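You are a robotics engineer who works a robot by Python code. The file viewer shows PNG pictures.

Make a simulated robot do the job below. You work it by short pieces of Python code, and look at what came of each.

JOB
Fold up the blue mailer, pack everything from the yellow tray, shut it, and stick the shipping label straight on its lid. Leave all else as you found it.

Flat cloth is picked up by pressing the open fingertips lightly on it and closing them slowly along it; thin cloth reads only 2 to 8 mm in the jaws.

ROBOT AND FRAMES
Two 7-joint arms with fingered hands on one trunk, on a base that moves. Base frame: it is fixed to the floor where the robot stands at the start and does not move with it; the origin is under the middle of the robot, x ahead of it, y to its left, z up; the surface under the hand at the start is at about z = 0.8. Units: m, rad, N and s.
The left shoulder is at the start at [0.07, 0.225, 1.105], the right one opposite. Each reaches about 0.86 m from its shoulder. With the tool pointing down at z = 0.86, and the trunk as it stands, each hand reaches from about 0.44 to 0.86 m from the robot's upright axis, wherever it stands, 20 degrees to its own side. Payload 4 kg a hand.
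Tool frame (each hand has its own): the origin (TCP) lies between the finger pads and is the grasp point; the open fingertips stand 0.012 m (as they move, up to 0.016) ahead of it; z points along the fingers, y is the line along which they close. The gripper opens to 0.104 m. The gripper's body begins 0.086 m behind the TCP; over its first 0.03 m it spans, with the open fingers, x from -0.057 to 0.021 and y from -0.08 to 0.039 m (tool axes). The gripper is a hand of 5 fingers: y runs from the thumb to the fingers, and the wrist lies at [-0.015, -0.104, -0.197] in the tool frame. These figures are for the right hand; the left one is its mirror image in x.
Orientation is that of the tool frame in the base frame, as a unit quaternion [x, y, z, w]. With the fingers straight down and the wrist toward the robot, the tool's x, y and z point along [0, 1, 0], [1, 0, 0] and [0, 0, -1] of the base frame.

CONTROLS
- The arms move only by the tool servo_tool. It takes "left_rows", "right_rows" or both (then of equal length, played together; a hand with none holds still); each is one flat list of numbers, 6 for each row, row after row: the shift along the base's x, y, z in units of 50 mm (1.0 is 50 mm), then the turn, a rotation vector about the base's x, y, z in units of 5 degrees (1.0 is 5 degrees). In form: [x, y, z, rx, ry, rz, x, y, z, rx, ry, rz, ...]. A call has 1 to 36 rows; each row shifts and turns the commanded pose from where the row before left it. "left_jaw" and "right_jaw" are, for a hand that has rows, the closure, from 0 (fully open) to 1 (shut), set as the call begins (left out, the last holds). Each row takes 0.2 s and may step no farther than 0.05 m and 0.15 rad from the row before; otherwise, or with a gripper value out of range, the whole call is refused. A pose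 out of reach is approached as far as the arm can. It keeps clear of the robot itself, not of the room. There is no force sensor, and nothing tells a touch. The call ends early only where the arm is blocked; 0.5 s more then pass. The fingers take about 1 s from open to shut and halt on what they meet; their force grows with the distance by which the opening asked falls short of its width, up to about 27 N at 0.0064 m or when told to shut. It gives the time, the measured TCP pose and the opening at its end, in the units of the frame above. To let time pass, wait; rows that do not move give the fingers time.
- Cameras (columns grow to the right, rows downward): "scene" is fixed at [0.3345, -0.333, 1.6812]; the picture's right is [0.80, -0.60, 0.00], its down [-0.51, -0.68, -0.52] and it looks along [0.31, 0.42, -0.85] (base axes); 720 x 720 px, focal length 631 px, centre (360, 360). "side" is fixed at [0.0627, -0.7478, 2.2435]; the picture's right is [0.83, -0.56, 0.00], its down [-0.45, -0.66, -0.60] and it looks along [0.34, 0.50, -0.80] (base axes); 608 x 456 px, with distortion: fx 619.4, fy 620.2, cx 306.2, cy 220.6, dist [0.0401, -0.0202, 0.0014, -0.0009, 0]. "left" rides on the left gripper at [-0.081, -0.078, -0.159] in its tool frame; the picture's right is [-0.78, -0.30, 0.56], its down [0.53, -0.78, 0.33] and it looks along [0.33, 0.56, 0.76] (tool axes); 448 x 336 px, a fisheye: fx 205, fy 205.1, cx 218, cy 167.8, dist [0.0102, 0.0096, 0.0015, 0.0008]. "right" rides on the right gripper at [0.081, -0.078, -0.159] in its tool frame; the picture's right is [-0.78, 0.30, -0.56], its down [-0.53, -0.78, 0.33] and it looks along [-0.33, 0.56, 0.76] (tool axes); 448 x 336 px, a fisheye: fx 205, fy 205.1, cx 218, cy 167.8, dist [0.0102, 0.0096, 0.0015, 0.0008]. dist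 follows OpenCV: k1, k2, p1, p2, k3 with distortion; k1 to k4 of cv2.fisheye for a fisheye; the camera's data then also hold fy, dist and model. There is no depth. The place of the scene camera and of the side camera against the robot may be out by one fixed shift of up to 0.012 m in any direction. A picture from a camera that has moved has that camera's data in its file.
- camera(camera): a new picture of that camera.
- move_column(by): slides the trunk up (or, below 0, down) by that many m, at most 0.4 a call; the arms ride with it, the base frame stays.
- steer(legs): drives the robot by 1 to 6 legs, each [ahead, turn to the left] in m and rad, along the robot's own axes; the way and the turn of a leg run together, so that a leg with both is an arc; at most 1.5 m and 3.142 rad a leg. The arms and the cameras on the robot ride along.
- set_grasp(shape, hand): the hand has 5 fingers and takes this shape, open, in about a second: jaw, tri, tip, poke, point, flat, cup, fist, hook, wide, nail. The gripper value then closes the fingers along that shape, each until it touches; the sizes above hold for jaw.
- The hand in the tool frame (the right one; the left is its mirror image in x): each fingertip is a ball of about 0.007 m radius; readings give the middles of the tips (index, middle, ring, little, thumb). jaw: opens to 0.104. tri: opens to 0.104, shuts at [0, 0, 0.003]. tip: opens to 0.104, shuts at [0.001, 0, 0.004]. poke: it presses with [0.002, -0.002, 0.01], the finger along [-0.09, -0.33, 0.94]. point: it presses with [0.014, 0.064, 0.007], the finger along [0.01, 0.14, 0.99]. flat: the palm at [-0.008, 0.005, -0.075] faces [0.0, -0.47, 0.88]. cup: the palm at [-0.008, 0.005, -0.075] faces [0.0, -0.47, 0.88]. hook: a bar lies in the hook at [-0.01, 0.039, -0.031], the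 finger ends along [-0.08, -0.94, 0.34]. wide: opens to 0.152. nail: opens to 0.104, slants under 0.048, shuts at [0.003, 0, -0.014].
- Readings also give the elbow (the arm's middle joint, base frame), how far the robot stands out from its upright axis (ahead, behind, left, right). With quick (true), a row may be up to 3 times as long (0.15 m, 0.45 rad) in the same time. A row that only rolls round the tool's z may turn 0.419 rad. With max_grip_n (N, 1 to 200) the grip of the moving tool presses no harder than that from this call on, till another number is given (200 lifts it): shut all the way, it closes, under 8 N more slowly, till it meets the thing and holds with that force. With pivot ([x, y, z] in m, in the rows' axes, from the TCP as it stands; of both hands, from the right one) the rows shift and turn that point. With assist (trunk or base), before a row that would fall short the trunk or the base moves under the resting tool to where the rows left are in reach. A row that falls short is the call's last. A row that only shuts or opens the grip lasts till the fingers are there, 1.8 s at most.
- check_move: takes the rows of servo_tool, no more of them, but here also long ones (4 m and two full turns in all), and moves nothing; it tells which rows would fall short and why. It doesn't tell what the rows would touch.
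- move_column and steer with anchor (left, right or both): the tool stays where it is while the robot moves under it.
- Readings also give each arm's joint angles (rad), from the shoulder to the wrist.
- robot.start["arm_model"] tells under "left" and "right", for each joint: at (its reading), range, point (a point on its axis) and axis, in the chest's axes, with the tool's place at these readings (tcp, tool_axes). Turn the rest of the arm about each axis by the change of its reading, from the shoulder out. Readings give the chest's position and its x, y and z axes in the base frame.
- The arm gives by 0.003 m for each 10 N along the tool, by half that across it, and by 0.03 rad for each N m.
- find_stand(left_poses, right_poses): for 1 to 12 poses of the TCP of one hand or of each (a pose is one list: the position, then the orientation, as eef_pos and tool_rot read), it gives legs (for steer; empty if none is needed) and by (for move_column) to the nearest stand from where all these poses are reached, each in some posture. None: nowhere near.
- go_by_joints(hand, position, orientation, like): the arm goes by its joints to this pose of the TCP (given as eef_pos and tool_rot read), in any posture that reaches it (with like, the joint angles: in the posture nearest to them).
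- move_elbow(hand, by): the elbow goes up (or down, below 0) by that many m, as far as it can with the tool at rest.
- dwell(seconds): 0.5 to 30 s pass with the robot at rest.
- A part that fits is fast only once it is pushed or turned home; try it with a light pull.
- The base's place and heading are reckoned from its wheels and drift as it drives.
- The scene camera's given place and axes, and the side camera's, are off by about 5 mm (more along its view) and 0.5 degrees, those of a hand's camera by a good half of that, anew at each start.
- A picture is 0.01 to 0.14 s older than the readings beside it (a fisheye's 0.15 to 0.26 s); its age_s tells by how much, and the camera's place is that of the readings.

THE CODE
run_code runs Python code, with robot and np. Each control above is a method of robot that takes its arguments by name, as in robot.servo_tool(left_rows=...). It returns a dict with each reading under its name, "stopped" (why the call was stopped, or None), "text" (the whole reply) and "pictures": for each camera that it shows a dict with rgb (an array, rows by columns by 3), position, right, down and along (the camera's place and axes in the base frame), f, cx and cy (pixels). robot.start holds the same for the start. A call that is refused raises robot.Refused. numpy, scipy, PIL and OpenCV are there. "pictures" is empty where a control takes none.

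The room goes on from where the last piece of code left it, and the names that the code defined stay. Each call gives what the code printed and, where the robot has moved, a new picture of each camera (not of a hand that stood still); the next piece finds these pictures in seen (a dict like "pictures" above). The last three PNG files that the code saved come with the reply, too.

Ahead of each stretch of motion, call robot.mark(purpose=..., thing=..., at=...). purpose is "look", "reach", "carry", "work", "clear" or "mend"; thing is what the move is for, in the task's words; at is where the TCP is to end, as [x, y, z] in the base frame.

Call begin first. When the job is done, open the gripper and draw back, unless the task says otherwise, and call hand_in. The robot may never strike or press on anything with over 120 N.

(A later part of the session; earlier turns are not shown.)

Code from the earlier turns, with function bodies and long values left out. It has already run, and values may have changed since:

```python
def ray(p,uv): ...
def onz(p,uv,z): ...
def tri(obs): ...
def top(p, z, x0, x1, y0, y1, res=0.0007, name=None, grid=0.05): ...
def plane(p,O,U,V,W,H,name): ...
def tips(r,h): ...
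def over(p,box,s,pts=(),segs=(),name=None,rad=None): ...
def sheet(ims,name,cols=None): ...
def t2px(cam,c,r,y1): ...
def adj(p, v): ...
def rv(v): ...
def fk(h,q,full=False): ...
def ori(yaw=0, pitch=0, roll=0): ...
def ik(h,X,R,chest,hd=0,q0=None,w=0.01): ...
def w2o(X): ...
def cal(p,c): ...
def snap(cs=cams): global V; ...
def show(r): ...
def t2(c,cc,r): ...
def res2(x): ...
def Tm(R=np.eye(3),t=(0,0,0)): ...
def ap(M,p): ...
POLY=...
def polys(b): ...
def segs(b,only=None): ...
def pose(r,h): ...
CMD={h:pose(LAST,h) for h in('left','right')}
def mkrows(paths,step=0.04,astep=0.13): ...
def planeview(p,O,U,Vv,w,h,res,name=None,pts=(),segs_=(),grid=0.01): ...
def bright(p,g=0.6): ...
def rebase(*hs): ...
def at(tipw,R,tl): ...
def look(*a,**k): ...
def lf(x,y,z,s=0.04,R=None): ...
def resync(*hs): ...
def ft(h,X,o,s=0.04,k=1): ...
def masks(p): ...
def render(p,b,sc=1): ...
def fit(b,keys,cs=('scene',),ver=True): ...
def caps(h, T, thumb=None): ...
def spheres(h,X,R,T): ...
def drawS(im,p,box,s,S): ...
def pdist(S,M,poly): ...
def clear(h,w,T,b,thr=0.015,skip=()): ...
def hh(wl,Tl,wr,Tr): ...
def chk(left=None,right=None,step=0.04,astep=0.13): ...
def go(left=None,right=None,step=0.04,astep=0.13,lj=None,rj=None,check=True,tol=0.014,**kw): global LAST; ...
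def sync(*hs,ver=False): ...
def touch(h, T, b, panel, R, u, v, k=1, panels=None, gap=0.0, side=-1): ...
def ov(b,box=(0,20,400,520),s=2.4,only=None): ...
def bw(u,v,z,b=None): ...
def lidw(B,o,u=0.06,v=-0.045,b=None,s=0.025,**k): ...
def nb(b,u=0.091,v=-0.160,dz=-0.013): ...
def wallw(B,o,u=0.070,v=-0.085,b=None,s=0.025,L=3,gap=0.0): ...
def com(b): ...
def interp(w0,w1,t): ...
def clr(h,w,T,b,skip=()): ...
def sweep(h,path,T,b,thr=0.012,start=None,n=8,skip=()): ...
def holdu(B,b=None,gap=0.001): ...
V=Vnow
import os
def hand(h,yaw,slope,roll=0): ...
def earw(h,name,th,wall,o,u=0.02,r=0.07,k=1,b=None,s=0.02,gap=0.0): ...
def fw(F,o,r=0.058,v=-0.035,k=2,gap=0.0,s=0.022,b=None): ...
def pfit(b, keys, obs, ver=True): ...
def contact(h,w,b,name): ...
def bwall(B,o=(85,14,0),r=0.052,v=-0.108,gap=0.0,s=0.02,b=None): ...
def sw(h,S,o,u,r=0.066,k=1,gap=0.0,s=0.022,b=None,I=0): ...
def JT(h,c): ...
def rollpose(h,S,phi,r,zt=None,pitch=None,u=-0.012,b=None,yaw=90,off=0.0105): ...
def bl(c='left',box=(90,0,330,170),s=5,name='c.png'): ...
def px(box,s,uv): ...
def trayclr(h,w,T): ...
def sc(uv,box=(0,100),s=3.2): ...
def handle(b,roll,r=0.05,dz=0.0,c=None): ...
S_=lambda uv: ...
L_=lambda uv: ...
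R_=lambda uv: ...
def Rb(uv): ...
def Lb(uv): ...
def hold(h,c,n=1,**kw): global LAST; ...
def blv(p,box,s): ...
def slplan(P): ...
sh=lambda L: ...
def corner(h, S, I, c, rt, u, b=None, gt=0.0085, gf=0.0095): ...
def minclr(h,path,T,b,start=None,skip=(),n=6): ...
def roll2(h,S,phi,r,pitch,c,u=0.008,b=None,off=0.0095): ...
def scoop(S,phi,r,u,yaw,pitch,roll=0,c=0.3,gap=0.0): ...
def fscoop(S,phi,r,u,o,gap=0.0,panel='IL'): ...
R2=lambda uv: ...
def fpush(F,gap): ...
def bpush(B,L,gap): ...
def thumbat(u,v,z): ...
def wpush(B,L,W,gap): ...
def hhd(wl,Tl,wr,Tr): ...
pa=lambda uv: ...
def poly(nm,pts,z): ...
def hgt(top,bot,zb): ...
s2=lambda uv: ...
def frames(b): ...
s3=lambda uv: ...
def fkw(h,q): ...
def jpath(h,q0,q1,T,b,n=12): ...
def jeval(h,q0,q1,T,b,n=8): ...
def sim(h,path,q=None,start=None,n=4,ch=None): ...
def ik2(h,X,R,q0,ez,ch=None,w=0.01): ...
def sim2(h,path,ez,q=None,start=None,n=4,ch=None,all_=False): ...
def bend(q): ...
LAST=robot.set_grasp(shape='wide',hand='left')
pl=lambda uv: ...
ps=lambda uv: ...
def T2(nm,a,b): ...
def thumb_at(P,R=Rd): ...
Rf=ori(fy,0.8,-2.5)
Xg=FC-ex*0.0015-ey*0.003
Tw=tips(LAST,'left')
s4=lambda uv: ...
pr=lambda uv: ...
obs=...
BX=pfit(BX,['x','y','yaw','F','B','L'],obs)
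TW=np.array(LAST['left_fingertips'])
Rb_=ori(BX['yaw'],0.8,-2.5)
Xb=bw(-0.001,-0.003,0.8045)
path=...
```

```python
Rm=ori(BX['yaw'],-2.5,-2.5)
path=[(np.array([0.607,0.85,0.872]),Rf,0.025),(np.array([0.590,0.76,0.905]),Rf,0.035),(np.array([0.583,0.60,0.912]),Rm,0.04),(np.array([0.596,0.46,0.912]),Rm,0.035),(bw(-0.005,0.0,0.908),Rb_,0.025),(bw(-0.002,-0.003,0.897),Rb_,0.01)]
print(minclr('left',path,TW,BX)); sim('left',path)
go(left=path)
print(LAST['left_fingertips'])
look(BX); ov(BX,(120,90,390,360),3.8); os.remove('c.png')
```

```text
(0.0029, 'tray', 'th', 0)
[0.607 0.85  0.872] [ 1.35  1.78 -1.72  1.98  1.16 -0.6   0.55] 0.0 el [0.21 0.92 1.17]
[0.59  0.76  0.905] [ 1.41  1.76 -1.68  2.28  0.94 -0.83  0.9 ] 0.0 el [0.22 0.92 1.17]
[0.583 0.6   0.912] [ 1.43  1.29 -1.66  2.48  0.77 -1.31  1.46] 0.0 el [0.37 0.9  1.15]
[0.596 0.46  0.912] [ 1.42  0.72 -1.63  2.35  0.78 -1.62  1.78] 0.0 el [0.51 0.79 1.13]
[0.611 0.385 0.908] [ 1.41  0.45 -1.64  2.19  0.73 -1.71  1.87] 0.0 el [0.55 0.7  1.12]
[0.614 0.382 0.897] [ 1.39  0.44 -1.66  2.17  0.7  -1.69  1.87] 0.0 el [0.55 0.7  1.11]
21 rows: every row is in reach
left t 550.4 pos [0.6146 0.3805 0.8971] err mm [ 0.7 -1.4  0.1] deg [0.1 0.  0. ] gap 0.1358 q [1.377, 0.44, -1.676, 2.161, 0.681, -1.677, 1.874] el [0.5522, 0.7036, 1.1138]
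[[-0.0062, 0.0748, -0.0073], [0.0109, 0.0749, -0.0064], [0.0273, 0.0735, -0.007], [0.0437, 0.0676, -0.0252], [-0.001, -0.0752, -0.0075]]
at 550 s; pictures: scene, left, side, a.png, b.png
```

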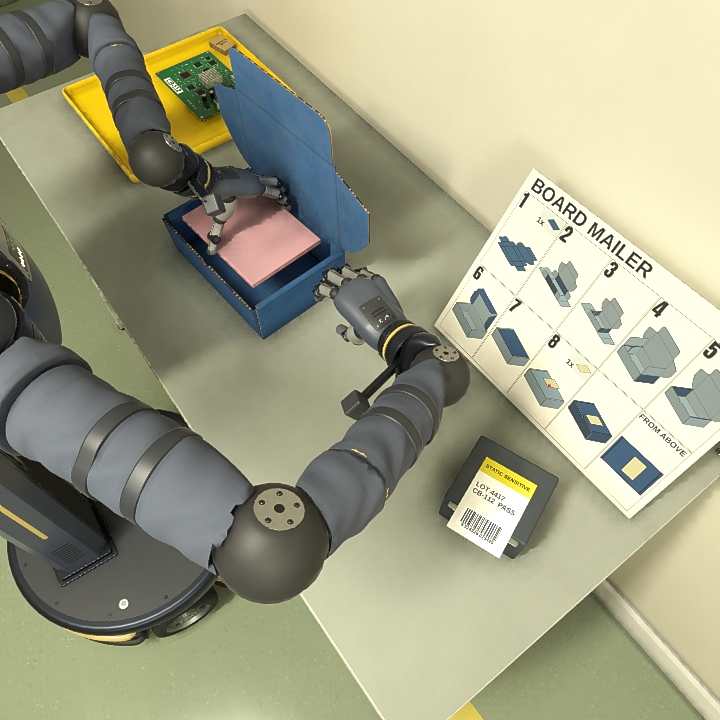

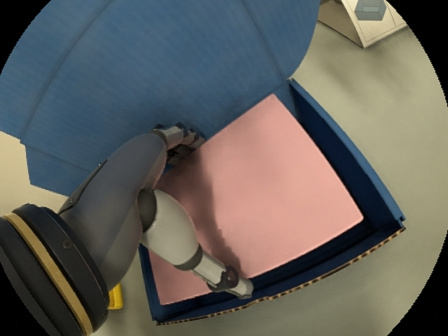

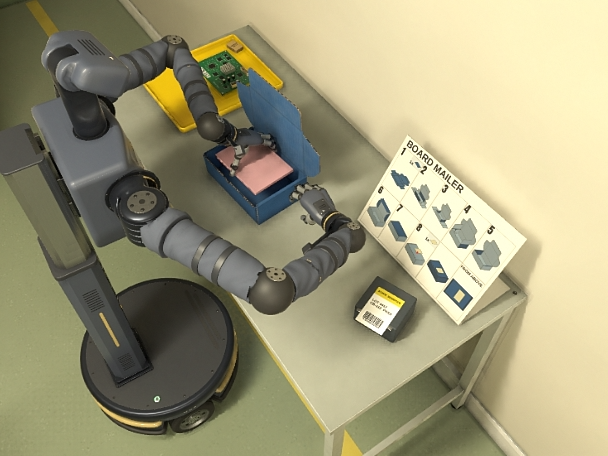

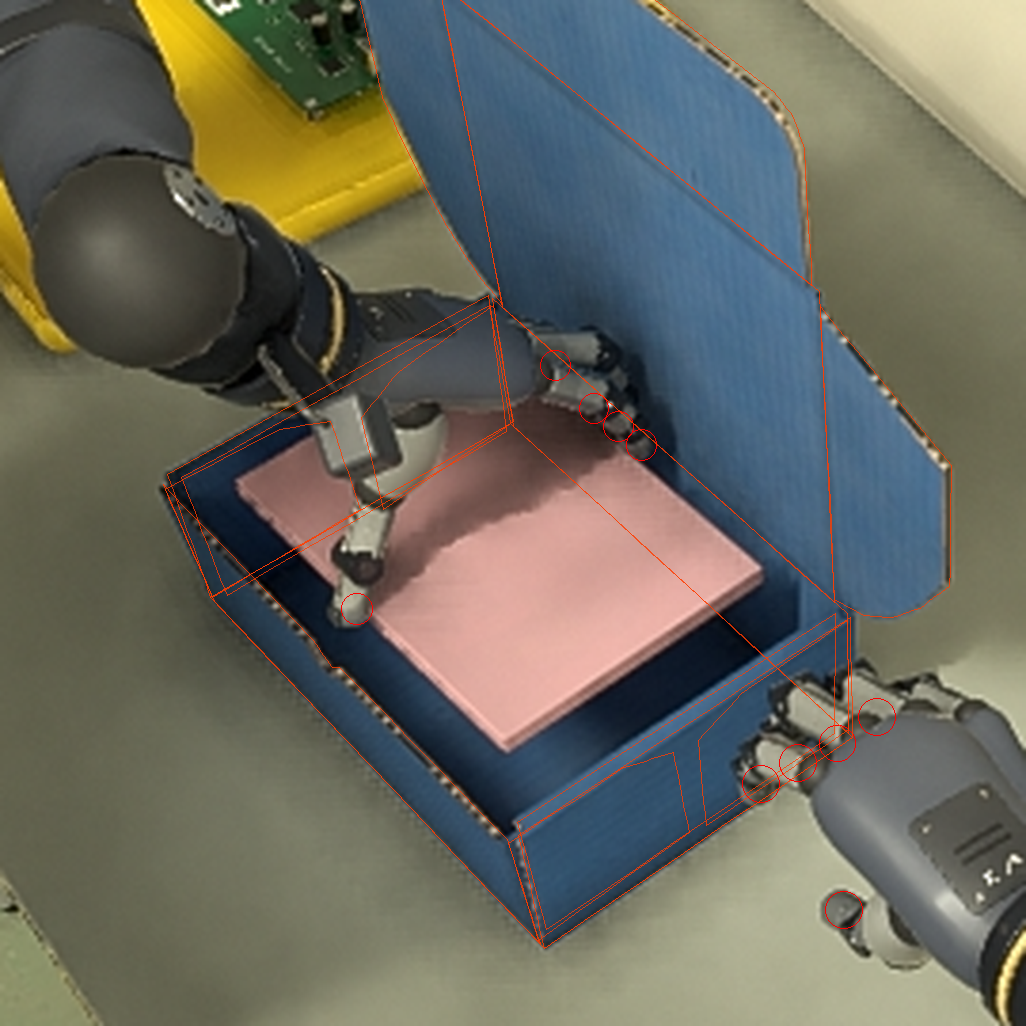

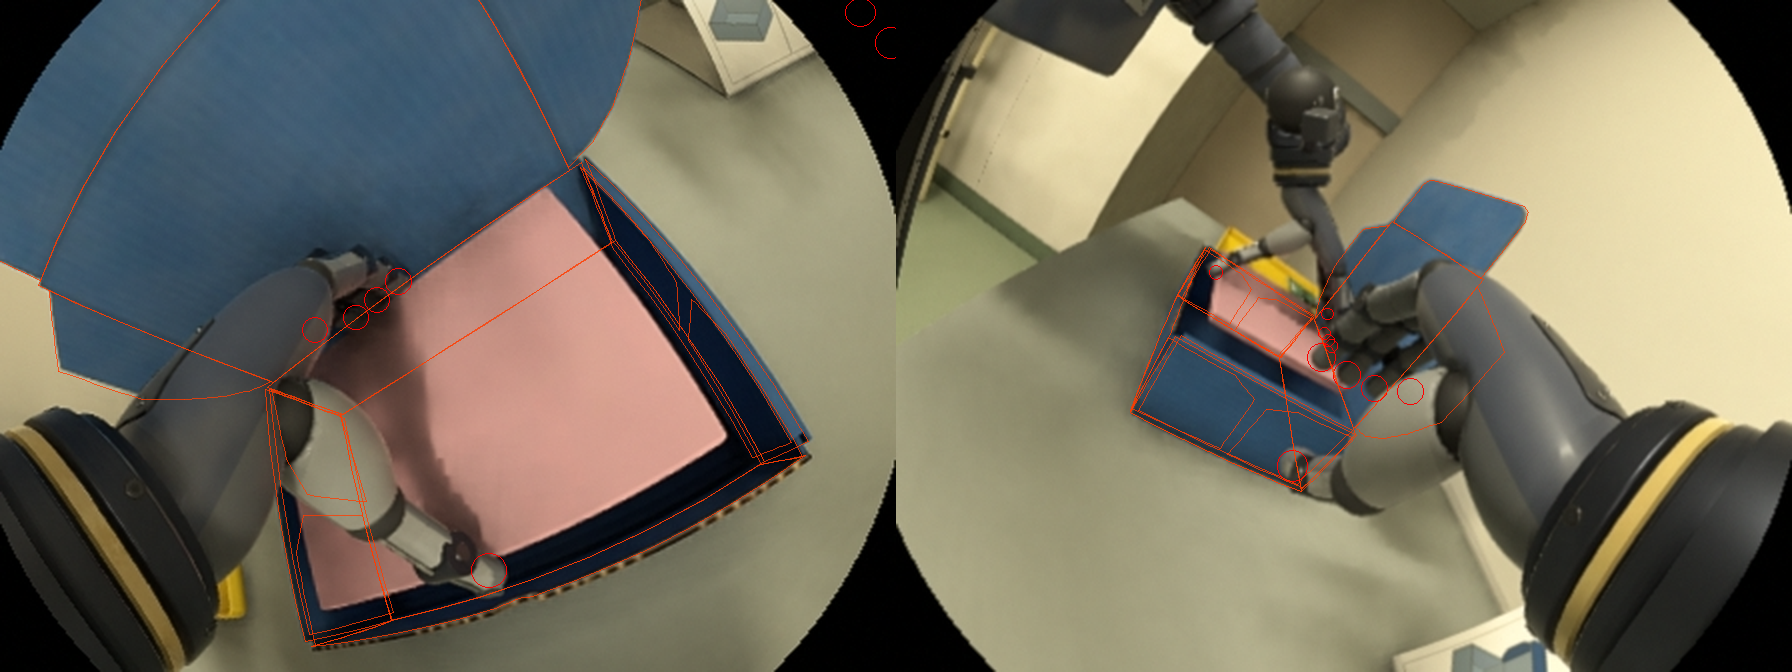

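```python
print(POLY); print(BX); print(TW); print(Xb); print(CMD)
look(BX); ov(BX,(120,90,390,360),3.8)
```

```text
{'floor': [(-0.0896, -0.1345), (0.0896, -0.1345), (0.0896, 0.1345), (-0.0896, 0.1345)], 'F': [(0, -0.1315), (-0.082, -0.1315), (-0.082, -0.01), (-0.072, 0), (-0.082, 0.01), (-0.082, 0.1315), (0, 0.1315)], 'B': [(0, -0.1315), (0.0833, -0.1315), (0.0833, 0.1315), (0, 0.1315)], 'L': [(0, -0.123), (0.1764, -0.123), (0.1764, 0.123), (0, 0.123)], 'T': [(0, -0.1187), (0.062, -0.1187), (0.073, -0.113), (0.077, -0.103), (0.077, 0.103), (0.073, 0.113), (0.062, 0.1187), (0, 0.1187)], 'WR': [(0.002, 0), (0.009, -0.02), (0.024, -0.039), (0.046, -0.057), (0.075, -0.075), (0.143, -0.075), (0.169, 0)], 'EFR': [(-0.003, 0), (-0.003, -0.085), (-0.064, -0.085), (-0.076, -0.06), (-0.079, 0)], 'EBR': [(0.003, 0), (0.003, -0.085), (0.064, -0.085), (0.076, -0.06), (0.079, 0)], 'SR': [(-0.0896, 0), (-0.0896, -0.0845), (0.0896, -0.0845), (0.0896, 0)], 'IR': [(-0.086, 0), (-0.0835, -0.082), (0.0835, -0.082), (0.086, 0)], 'WL': [(0.002, 0), (0.009, 0.02), (0.024, 0.039), (0.046, 0.057), (0.075, 0.075), (0.143, 0.075), (0.169, 0)], 'EFL': [(-0.003, 0), (-0.003, 0.085), (-0.064, 0.085), (-0.076, 0.06), (-0.079, 0)], 'EBL': [(0.003, 0), (0.003, 0.085), (0.064, 0.085), (0.076, 0.06), (0.079, 0)], 'SL': [(-0.0896, 0), (-0.0896, 0.0845), (0.0896, 0.0845), (0.0896, 0)], 'IL': [(-0.086, 0), (-0.0835, 0.082), (0.0835, 0.082), (0.086, 0)]}
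{'x': 0.6156503285969642, 'y': 0.38509774194843466, 'yaw': 5.139906876262215, 'z': 0.801, 'F': 87.18727572824378, 'B': 89.29804528313768, 'L': 1.6499963126107617, 'T': 0, 'WR': 0, 'WL': 0, 'EFR': 90, 'EFL': 92, 'EBR': 90, 'EBL': 95, 'SR': 90, 'SL': 91, 'IR': 180, 'IL': 180, 'tilt': 0}
[[-0.0055  0.0748 -0.0082]
 [ 0.0112  0.0749 -0.0075]
 [ 0.0267  0.0737 -0.0089]
 [ 0.0437  0.0676 -0.0252]
 [-0.0001 -0.0758 -0.0075]]
[0.6149 0.382  0.8045]
{'left': (array([0.6139, 0.3819, 0.897 ]), array([[-0.0895,  0.9958,  0.0178],
       [ 0.995 ,  0.0902, -0.0422],
       [-0.0436,  0.0139, -0.999 ]])), 'right': (array([0.61, 0.13, 0.95]), array([[-1.    ,  0.    ,  0.    ],
       [ 0.    ,  0.766 ,  0.6428],
       [-0.    ,  0.6428, -0.766 ]]))}
at 550 s; pictures: c.png, a.png, b.png
```

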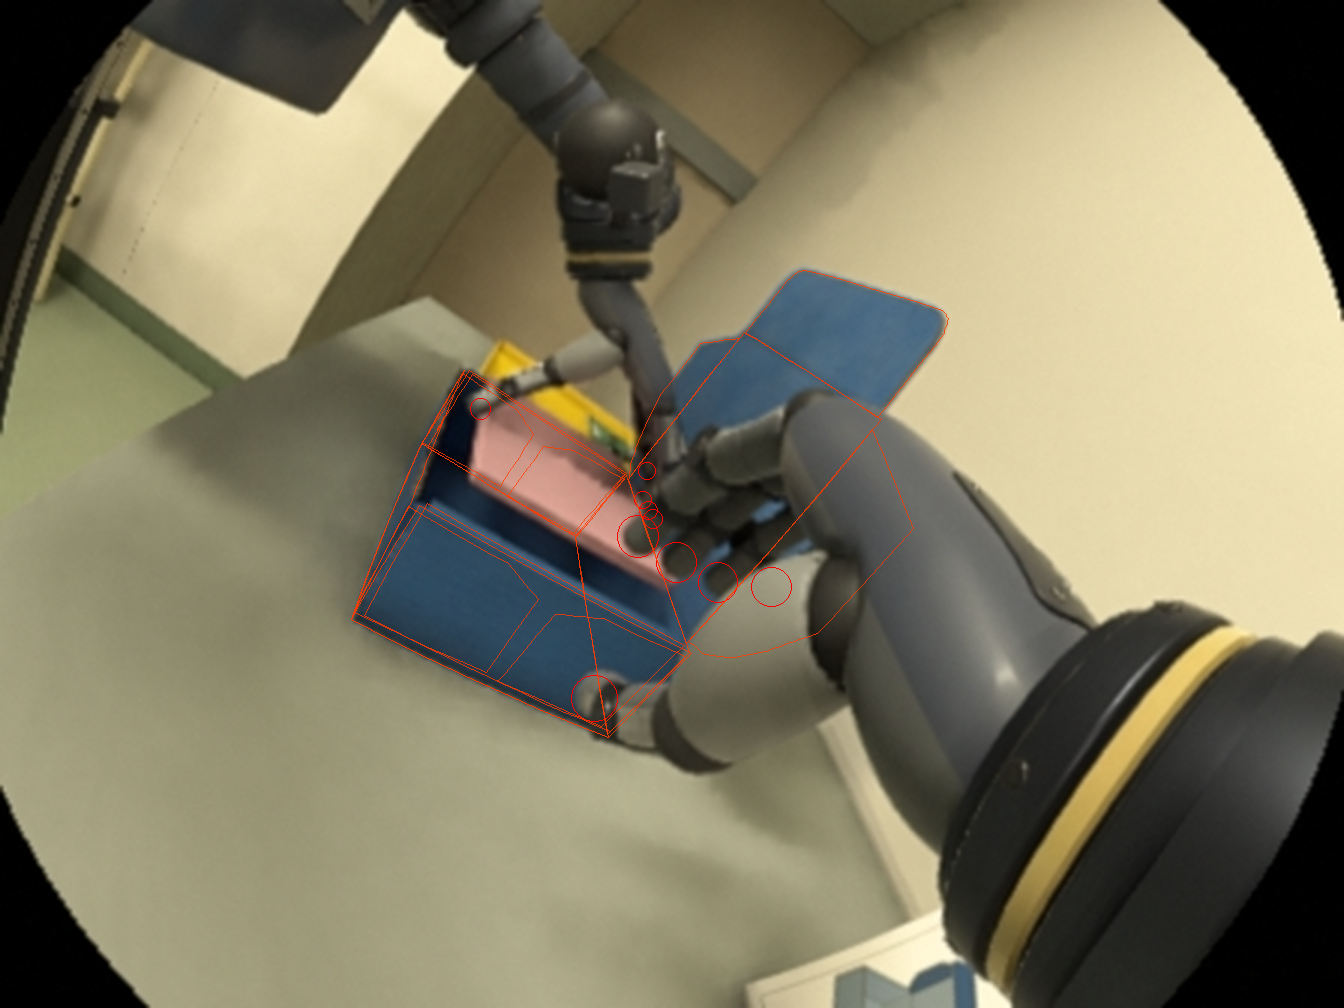

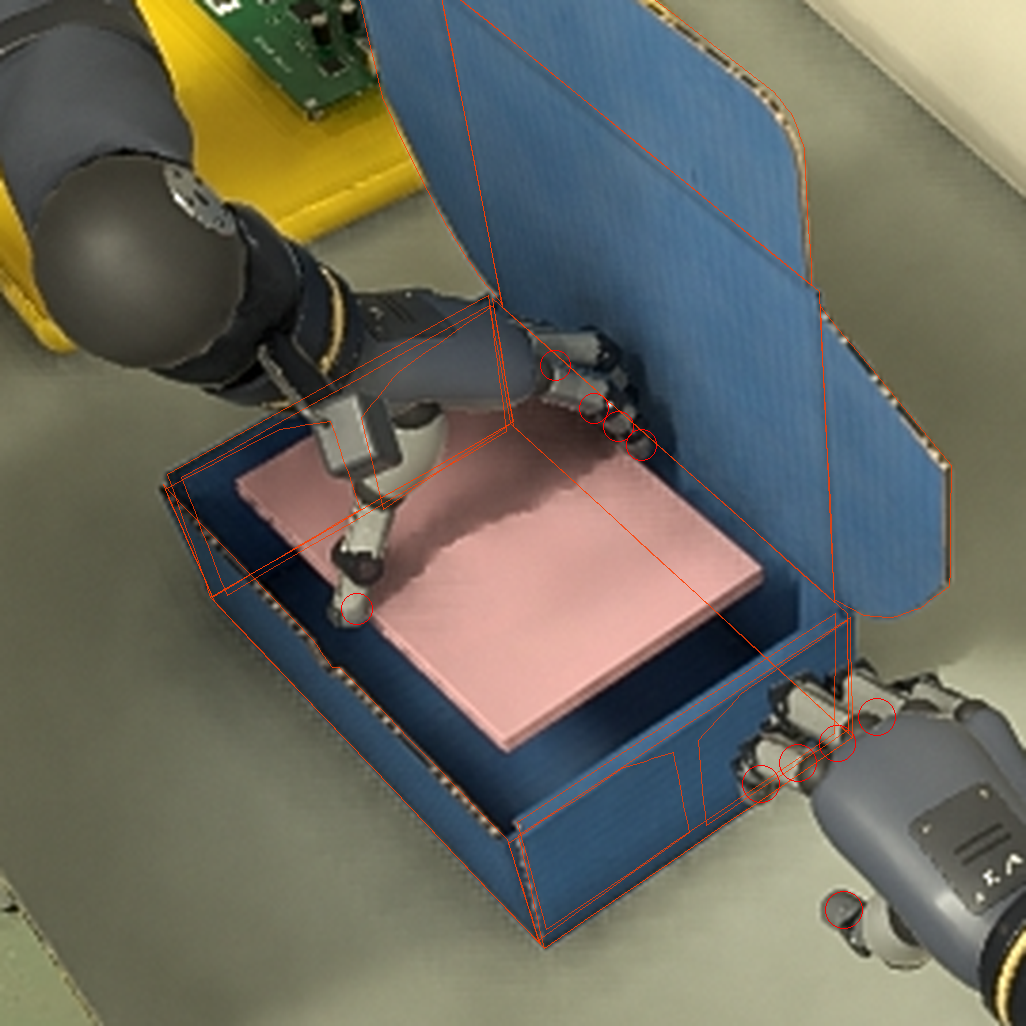

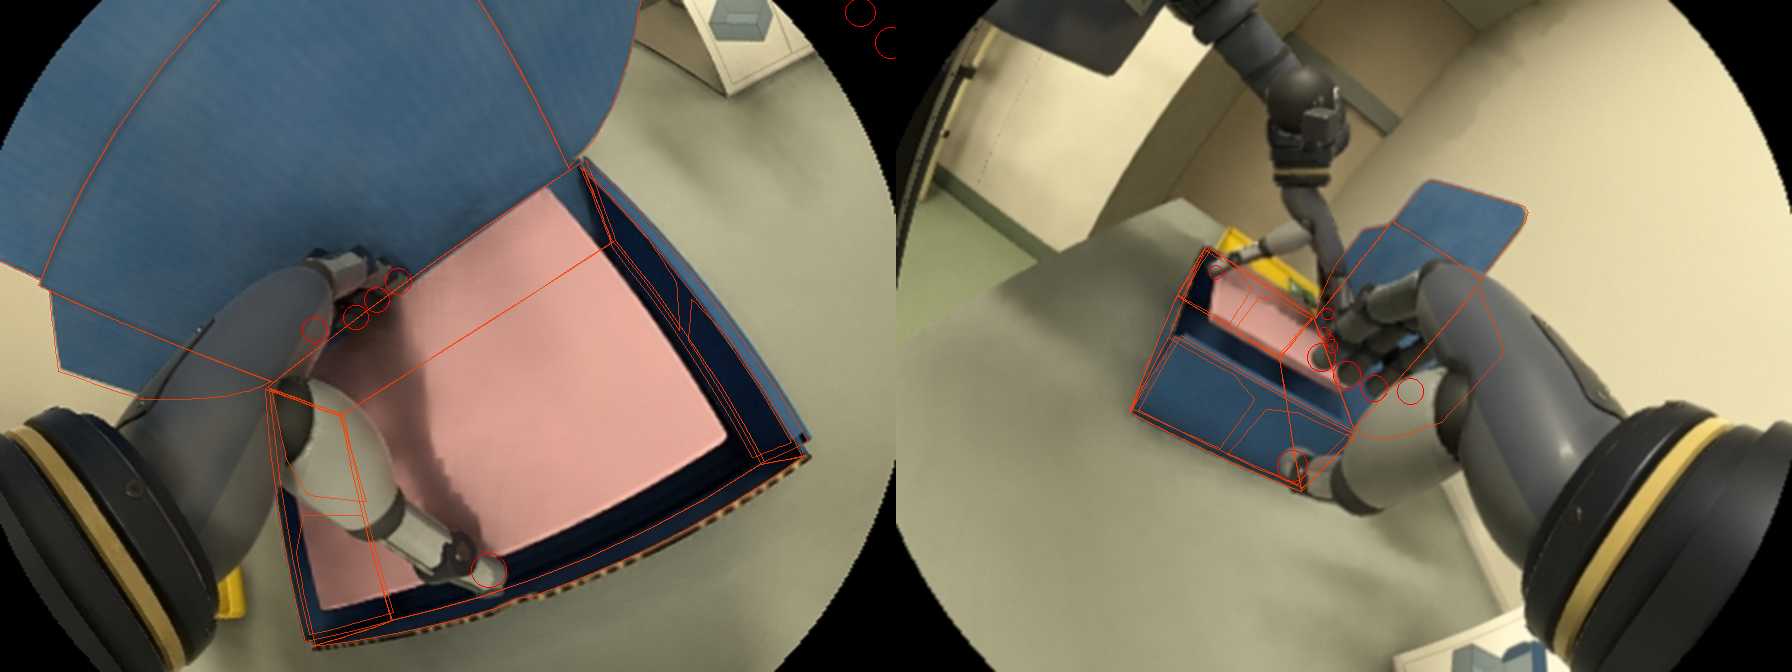

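```python
Xb=bw(0.0005,-0.003,0.8045)
sweep('left',[(Xb,Rb_)],TW,BX,0.02)
robot.mark(purpose='carry',thing='foam pad into the mailer',at=[float(x) for x in Xb])
go(left=[(np.array([Xb[0],Xb[1],0.83]),Rb_,0.02),(Xb,Rb_,0.009)])
look(BX); ov(BX,(120,90,390,360),3.8); print(tips(LAST,'left'))
```

```text
l 0 [0.616 0.382 0.804] floor:th -0i@1.0 | F:th 5i@1.0 | B:f1 6i@1.0 | L:f0 9i@0.2 | table:th 3@1.0
7 rows: every row is in reach
left t 552.2 pos [0.6159 0.381  0.8064] err mm [-0.5 -1.2  1.9] deg [0.  0.1 0. ] gap 0.1353 q [1.237, 0.422, -1.82, 2.032, 0.476, -1.541, 1.922] el [0.5413, 0.6959, 1.0692]
[[0.6908 0.3819 0.8149]
 [0.6894 0.3989 0.8132]
 [0.6865 0.4151 0.8131]
 [0.6789 0.4317 0.8305]
 [0.541  0.3735 0.813 ]]
at 552 s; pictures: scene, left, side, c.png, a.png, b.png
```

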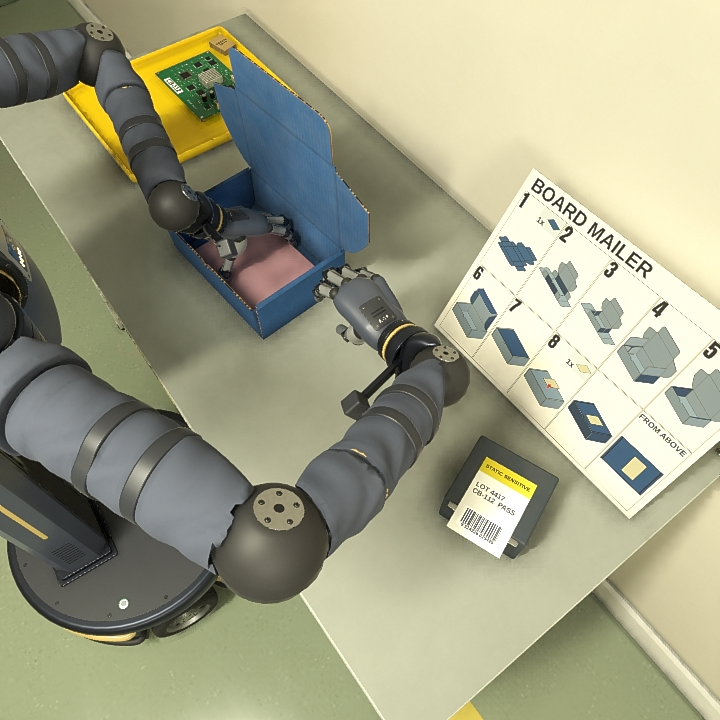

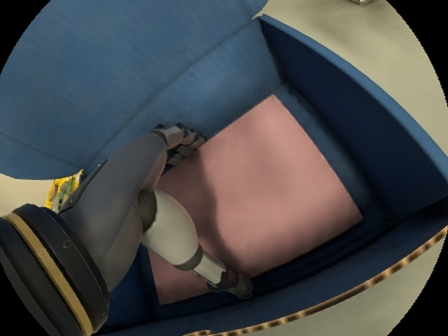

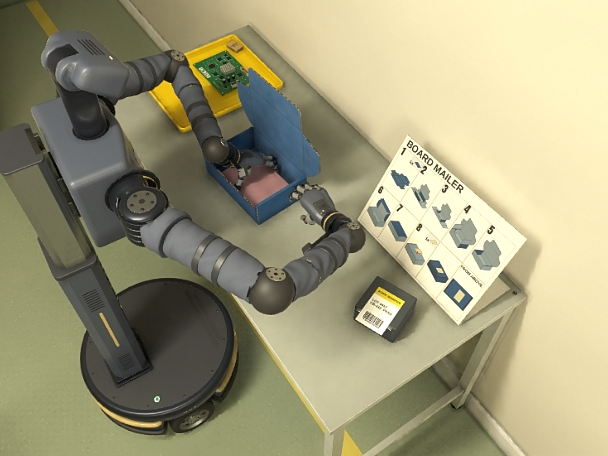

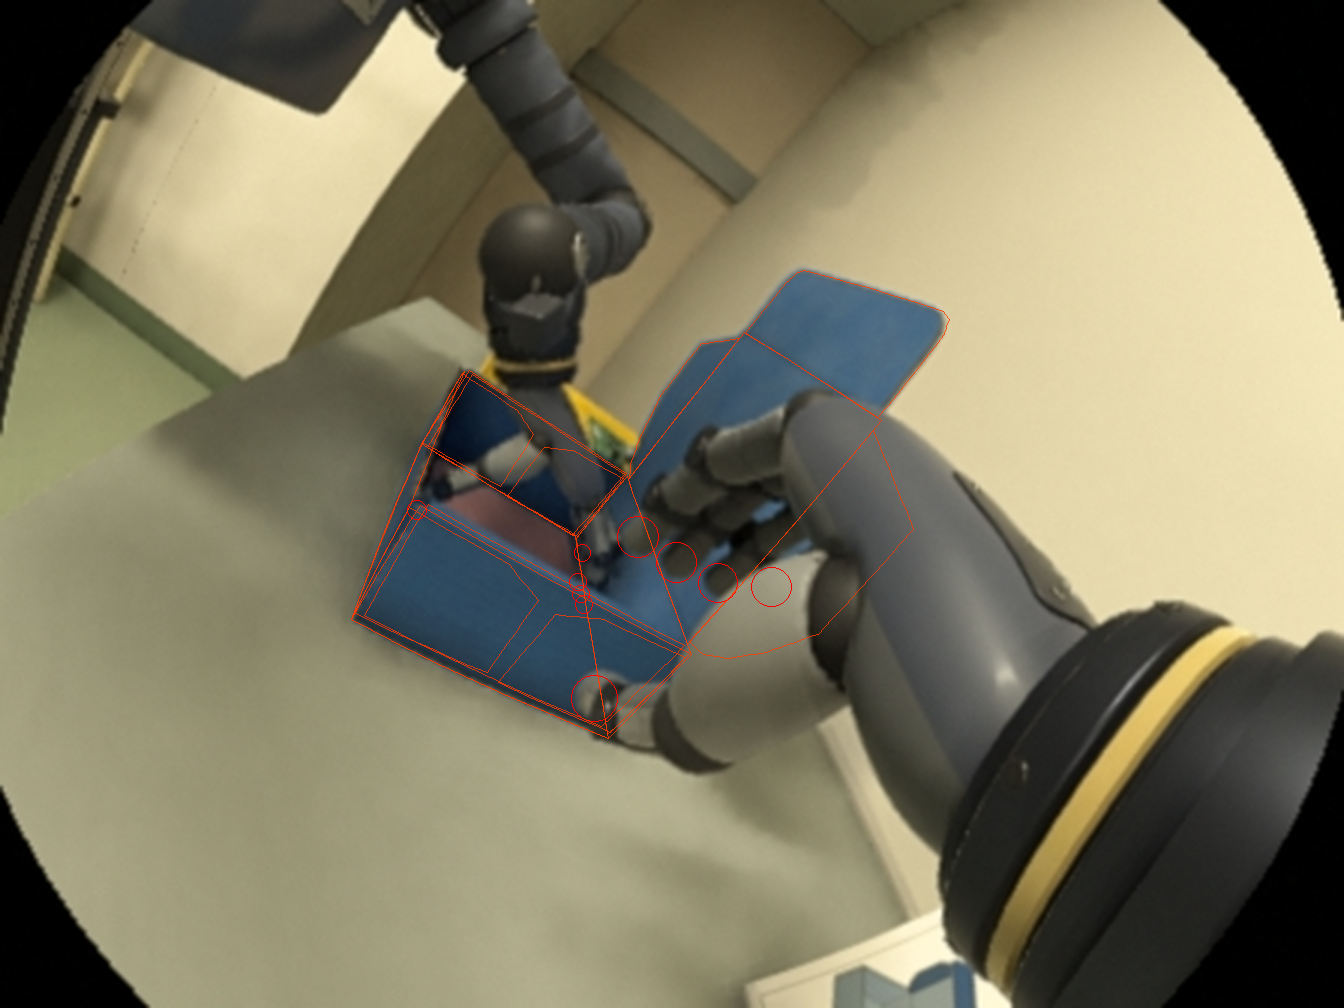

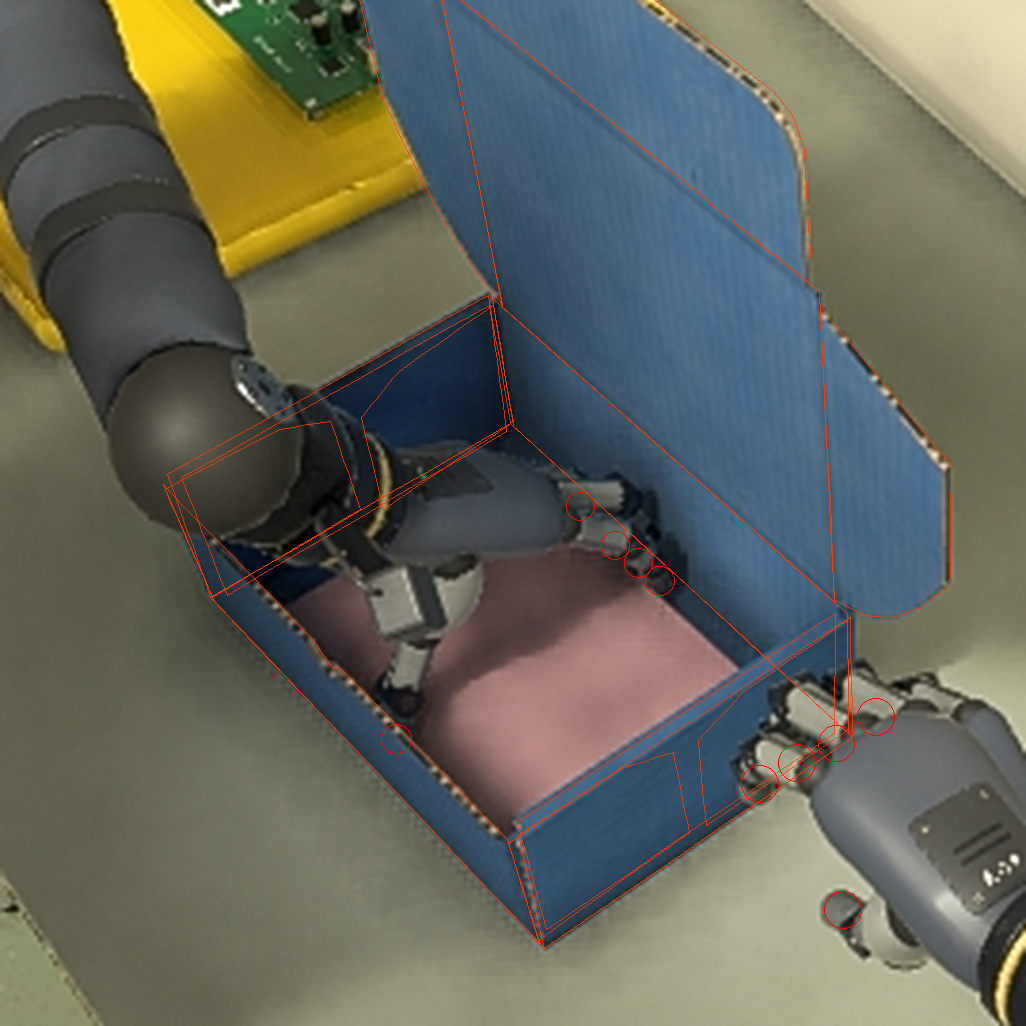

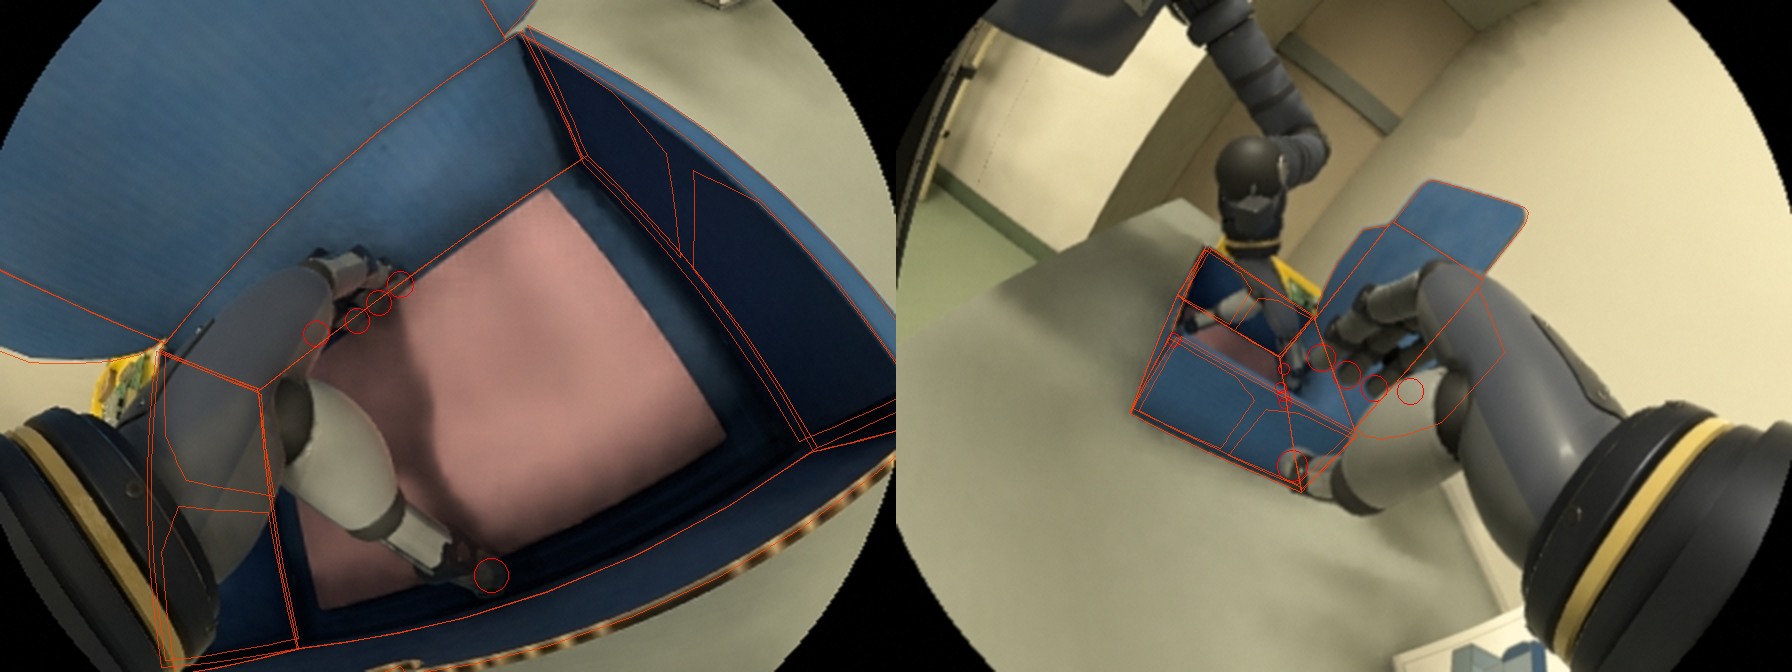

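```python
robot.mark(purpose='clear',thing='foam pad',at=[float(Xb[0]),float(Xb[1]),0.93])
hold('left',0.075,2)
look(BX); ov(BX,(120,90,390,360),3.8); print(tips(LAST,'left'))
sweep('left',[(Xb+[0,0,0.12],Rb_)],np.array(LAST['left_fingertips']),BX,0.02)
```

```text
t 553.1 None [0.6157, 0.3831, 0.8046] 0.1413 [[-0.0066, 0.0764, -0.0093], [0.011, 0.077, -0.0076], [0.027, 0.0761, -0.0096], [0.0428, 0.0669, -0.0275], [-0.0011, -0.0786, -0.0103]]
[[0.6922 0.3841 0.815 ]
 [0.6912 0.4015 0.8126]
 [0.6888 0.4175 0.8139]
 [0.6779 0.433  0.831 ]
 [0.5374 0.3751 0.8141]]
l 0 [0.616 0.382 0.924] floor:th 18i@0.1 | F:th 3i@0.1 | B:f1 4i@0.1 | L:f1 4i@1.0
at 553 s; pictures: scene, left, side, c.png, a.png, b.png
```

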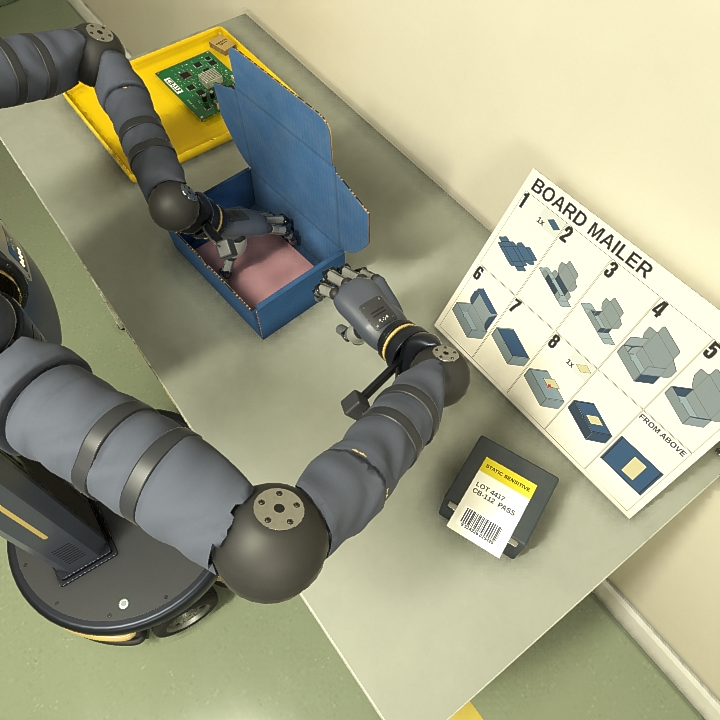

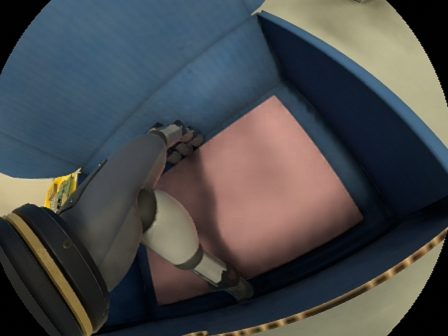

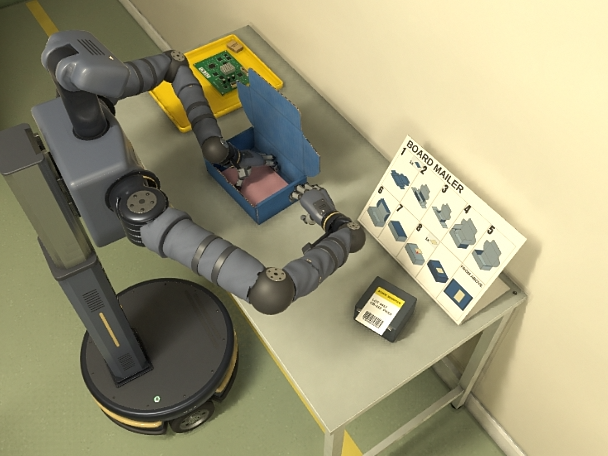

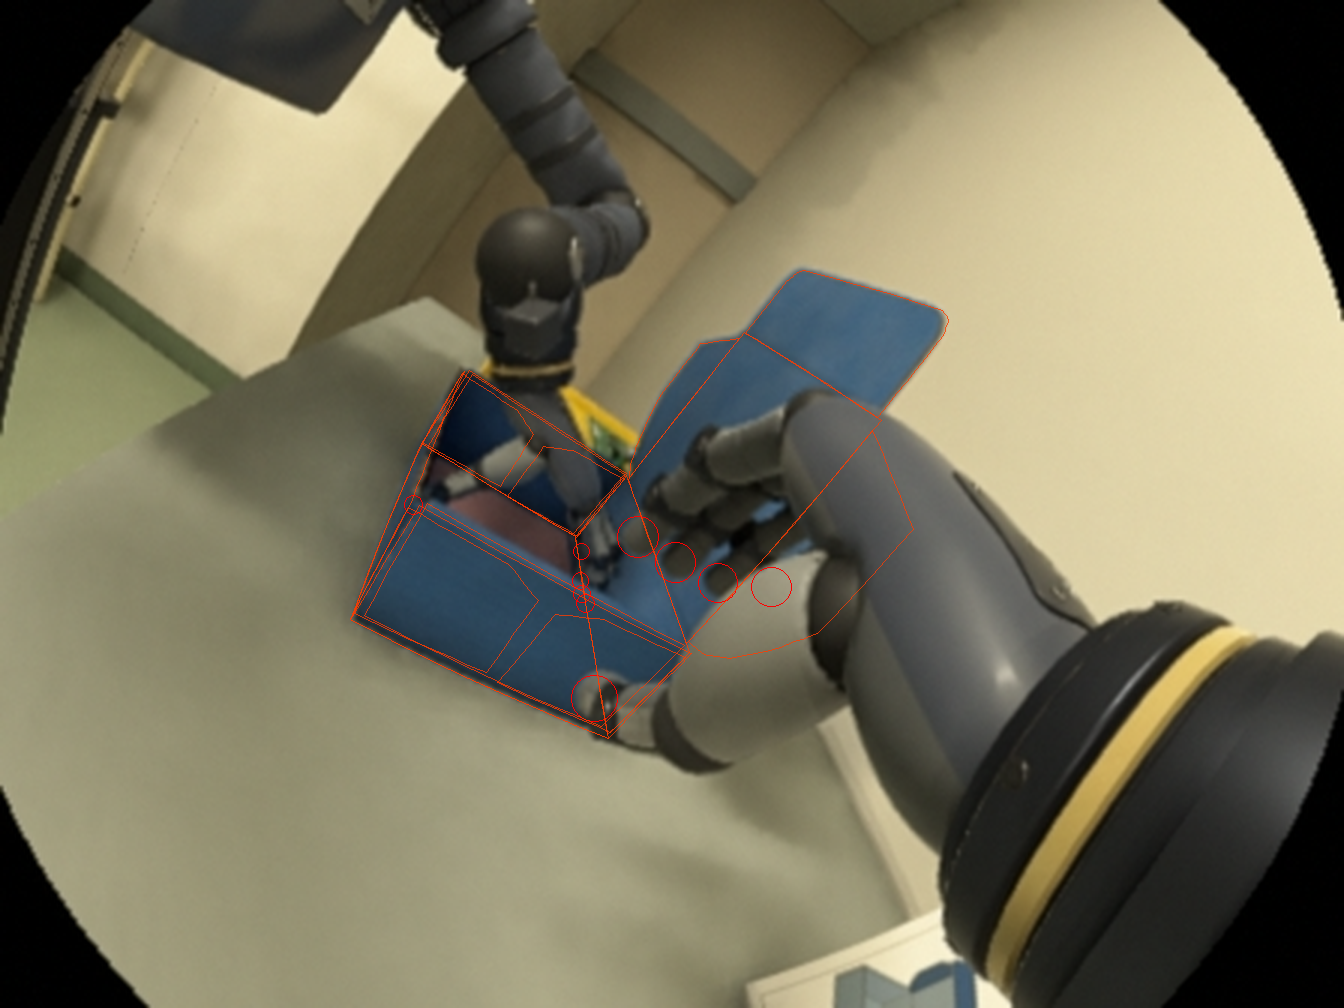

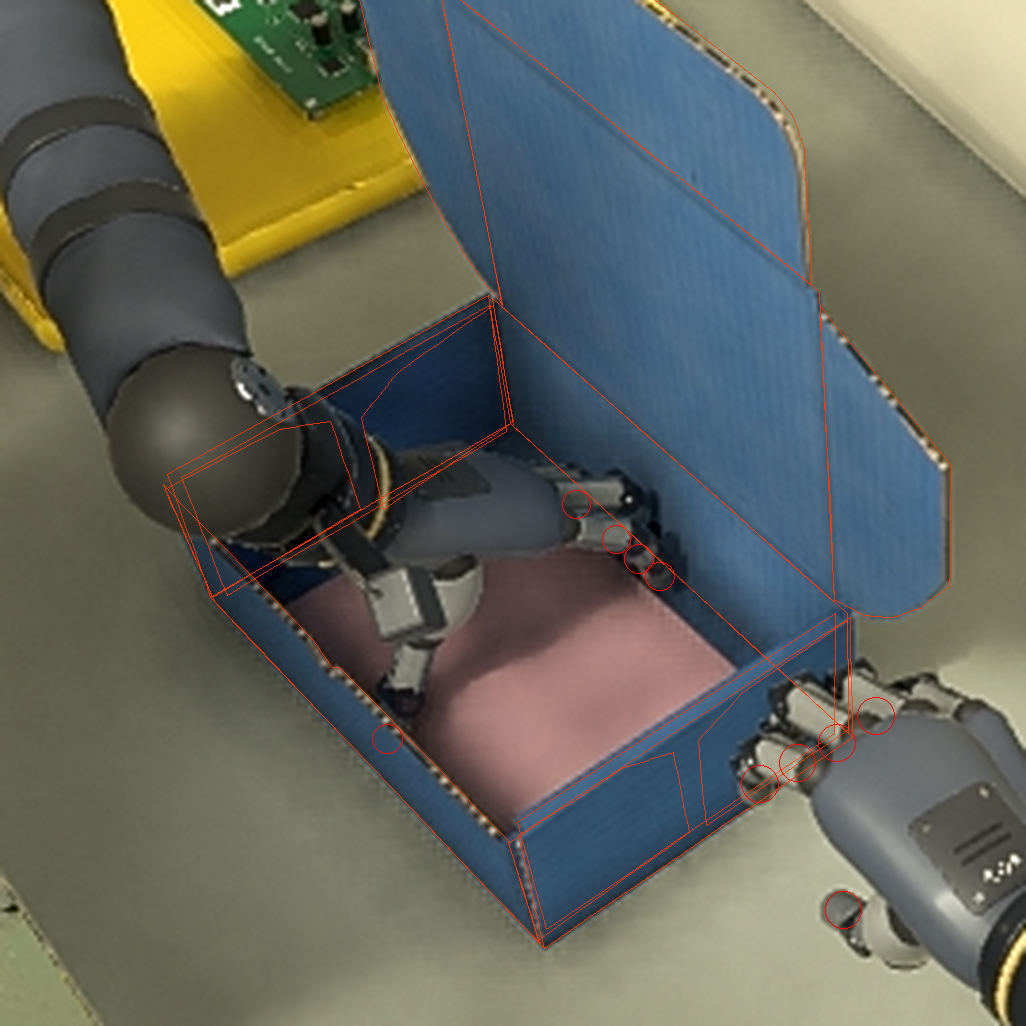

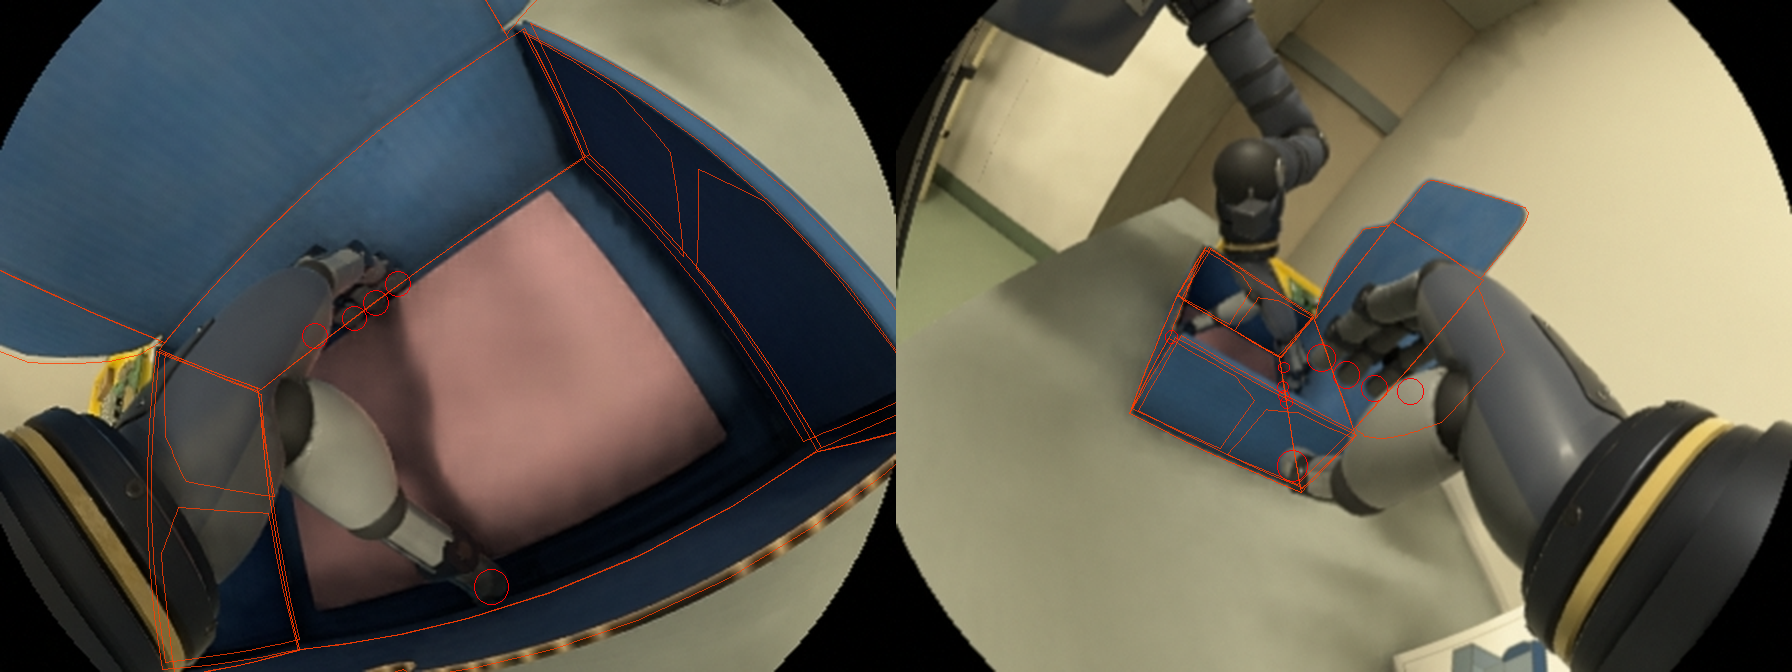

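```python
go(left=[(Xb+[0,0,0.022],Rb_,0.011)])
go(left=[(Xb+[-0.002,0,0.06],Rb_,0.02),(Xb+[-0.006,0.01,0.125],Rb_,0.03)],lj=0.3)
look(BX); ov(BX,(120,90,390,360),3.8); print(tips(LAST,'left'))
```

```text
2 rows: every row is in reach
left t 554.0 pos [0.6164 0.3832 0.8279] err mm [-0.   1.   1.4] deg [-0.1  0.1  0.1] gap 0.1412 q [1.264, 0.433, -1.787, 2.068, 0.513, -1.574, 1.906] el [0.5394, 0.7006, 1.0798]
5 rows: every row is in reach
left t 555.5 pos [0.6108 0.3917 0.9277] err mm [ 0.4 -0.5 -1.8] deg [-0.1  0.1  0.1] gap 0.0951 q [1.428, 0.475, -1.627, 2.218, 0.754, -1.714, 1.862] el [0.5513, 0.7113, 1.1343]
[[0.6682 0.3903 0.9244]
 [0.6684 0.4081 0.9241]
 [0.6688 0.4246 0.9283]
 [0.6656 0.4422 0.9466]
 [0.5538 0.3857 0.9252]]
at 556 s; pictures: scene, left, side, c.png, a.png, b.png
```

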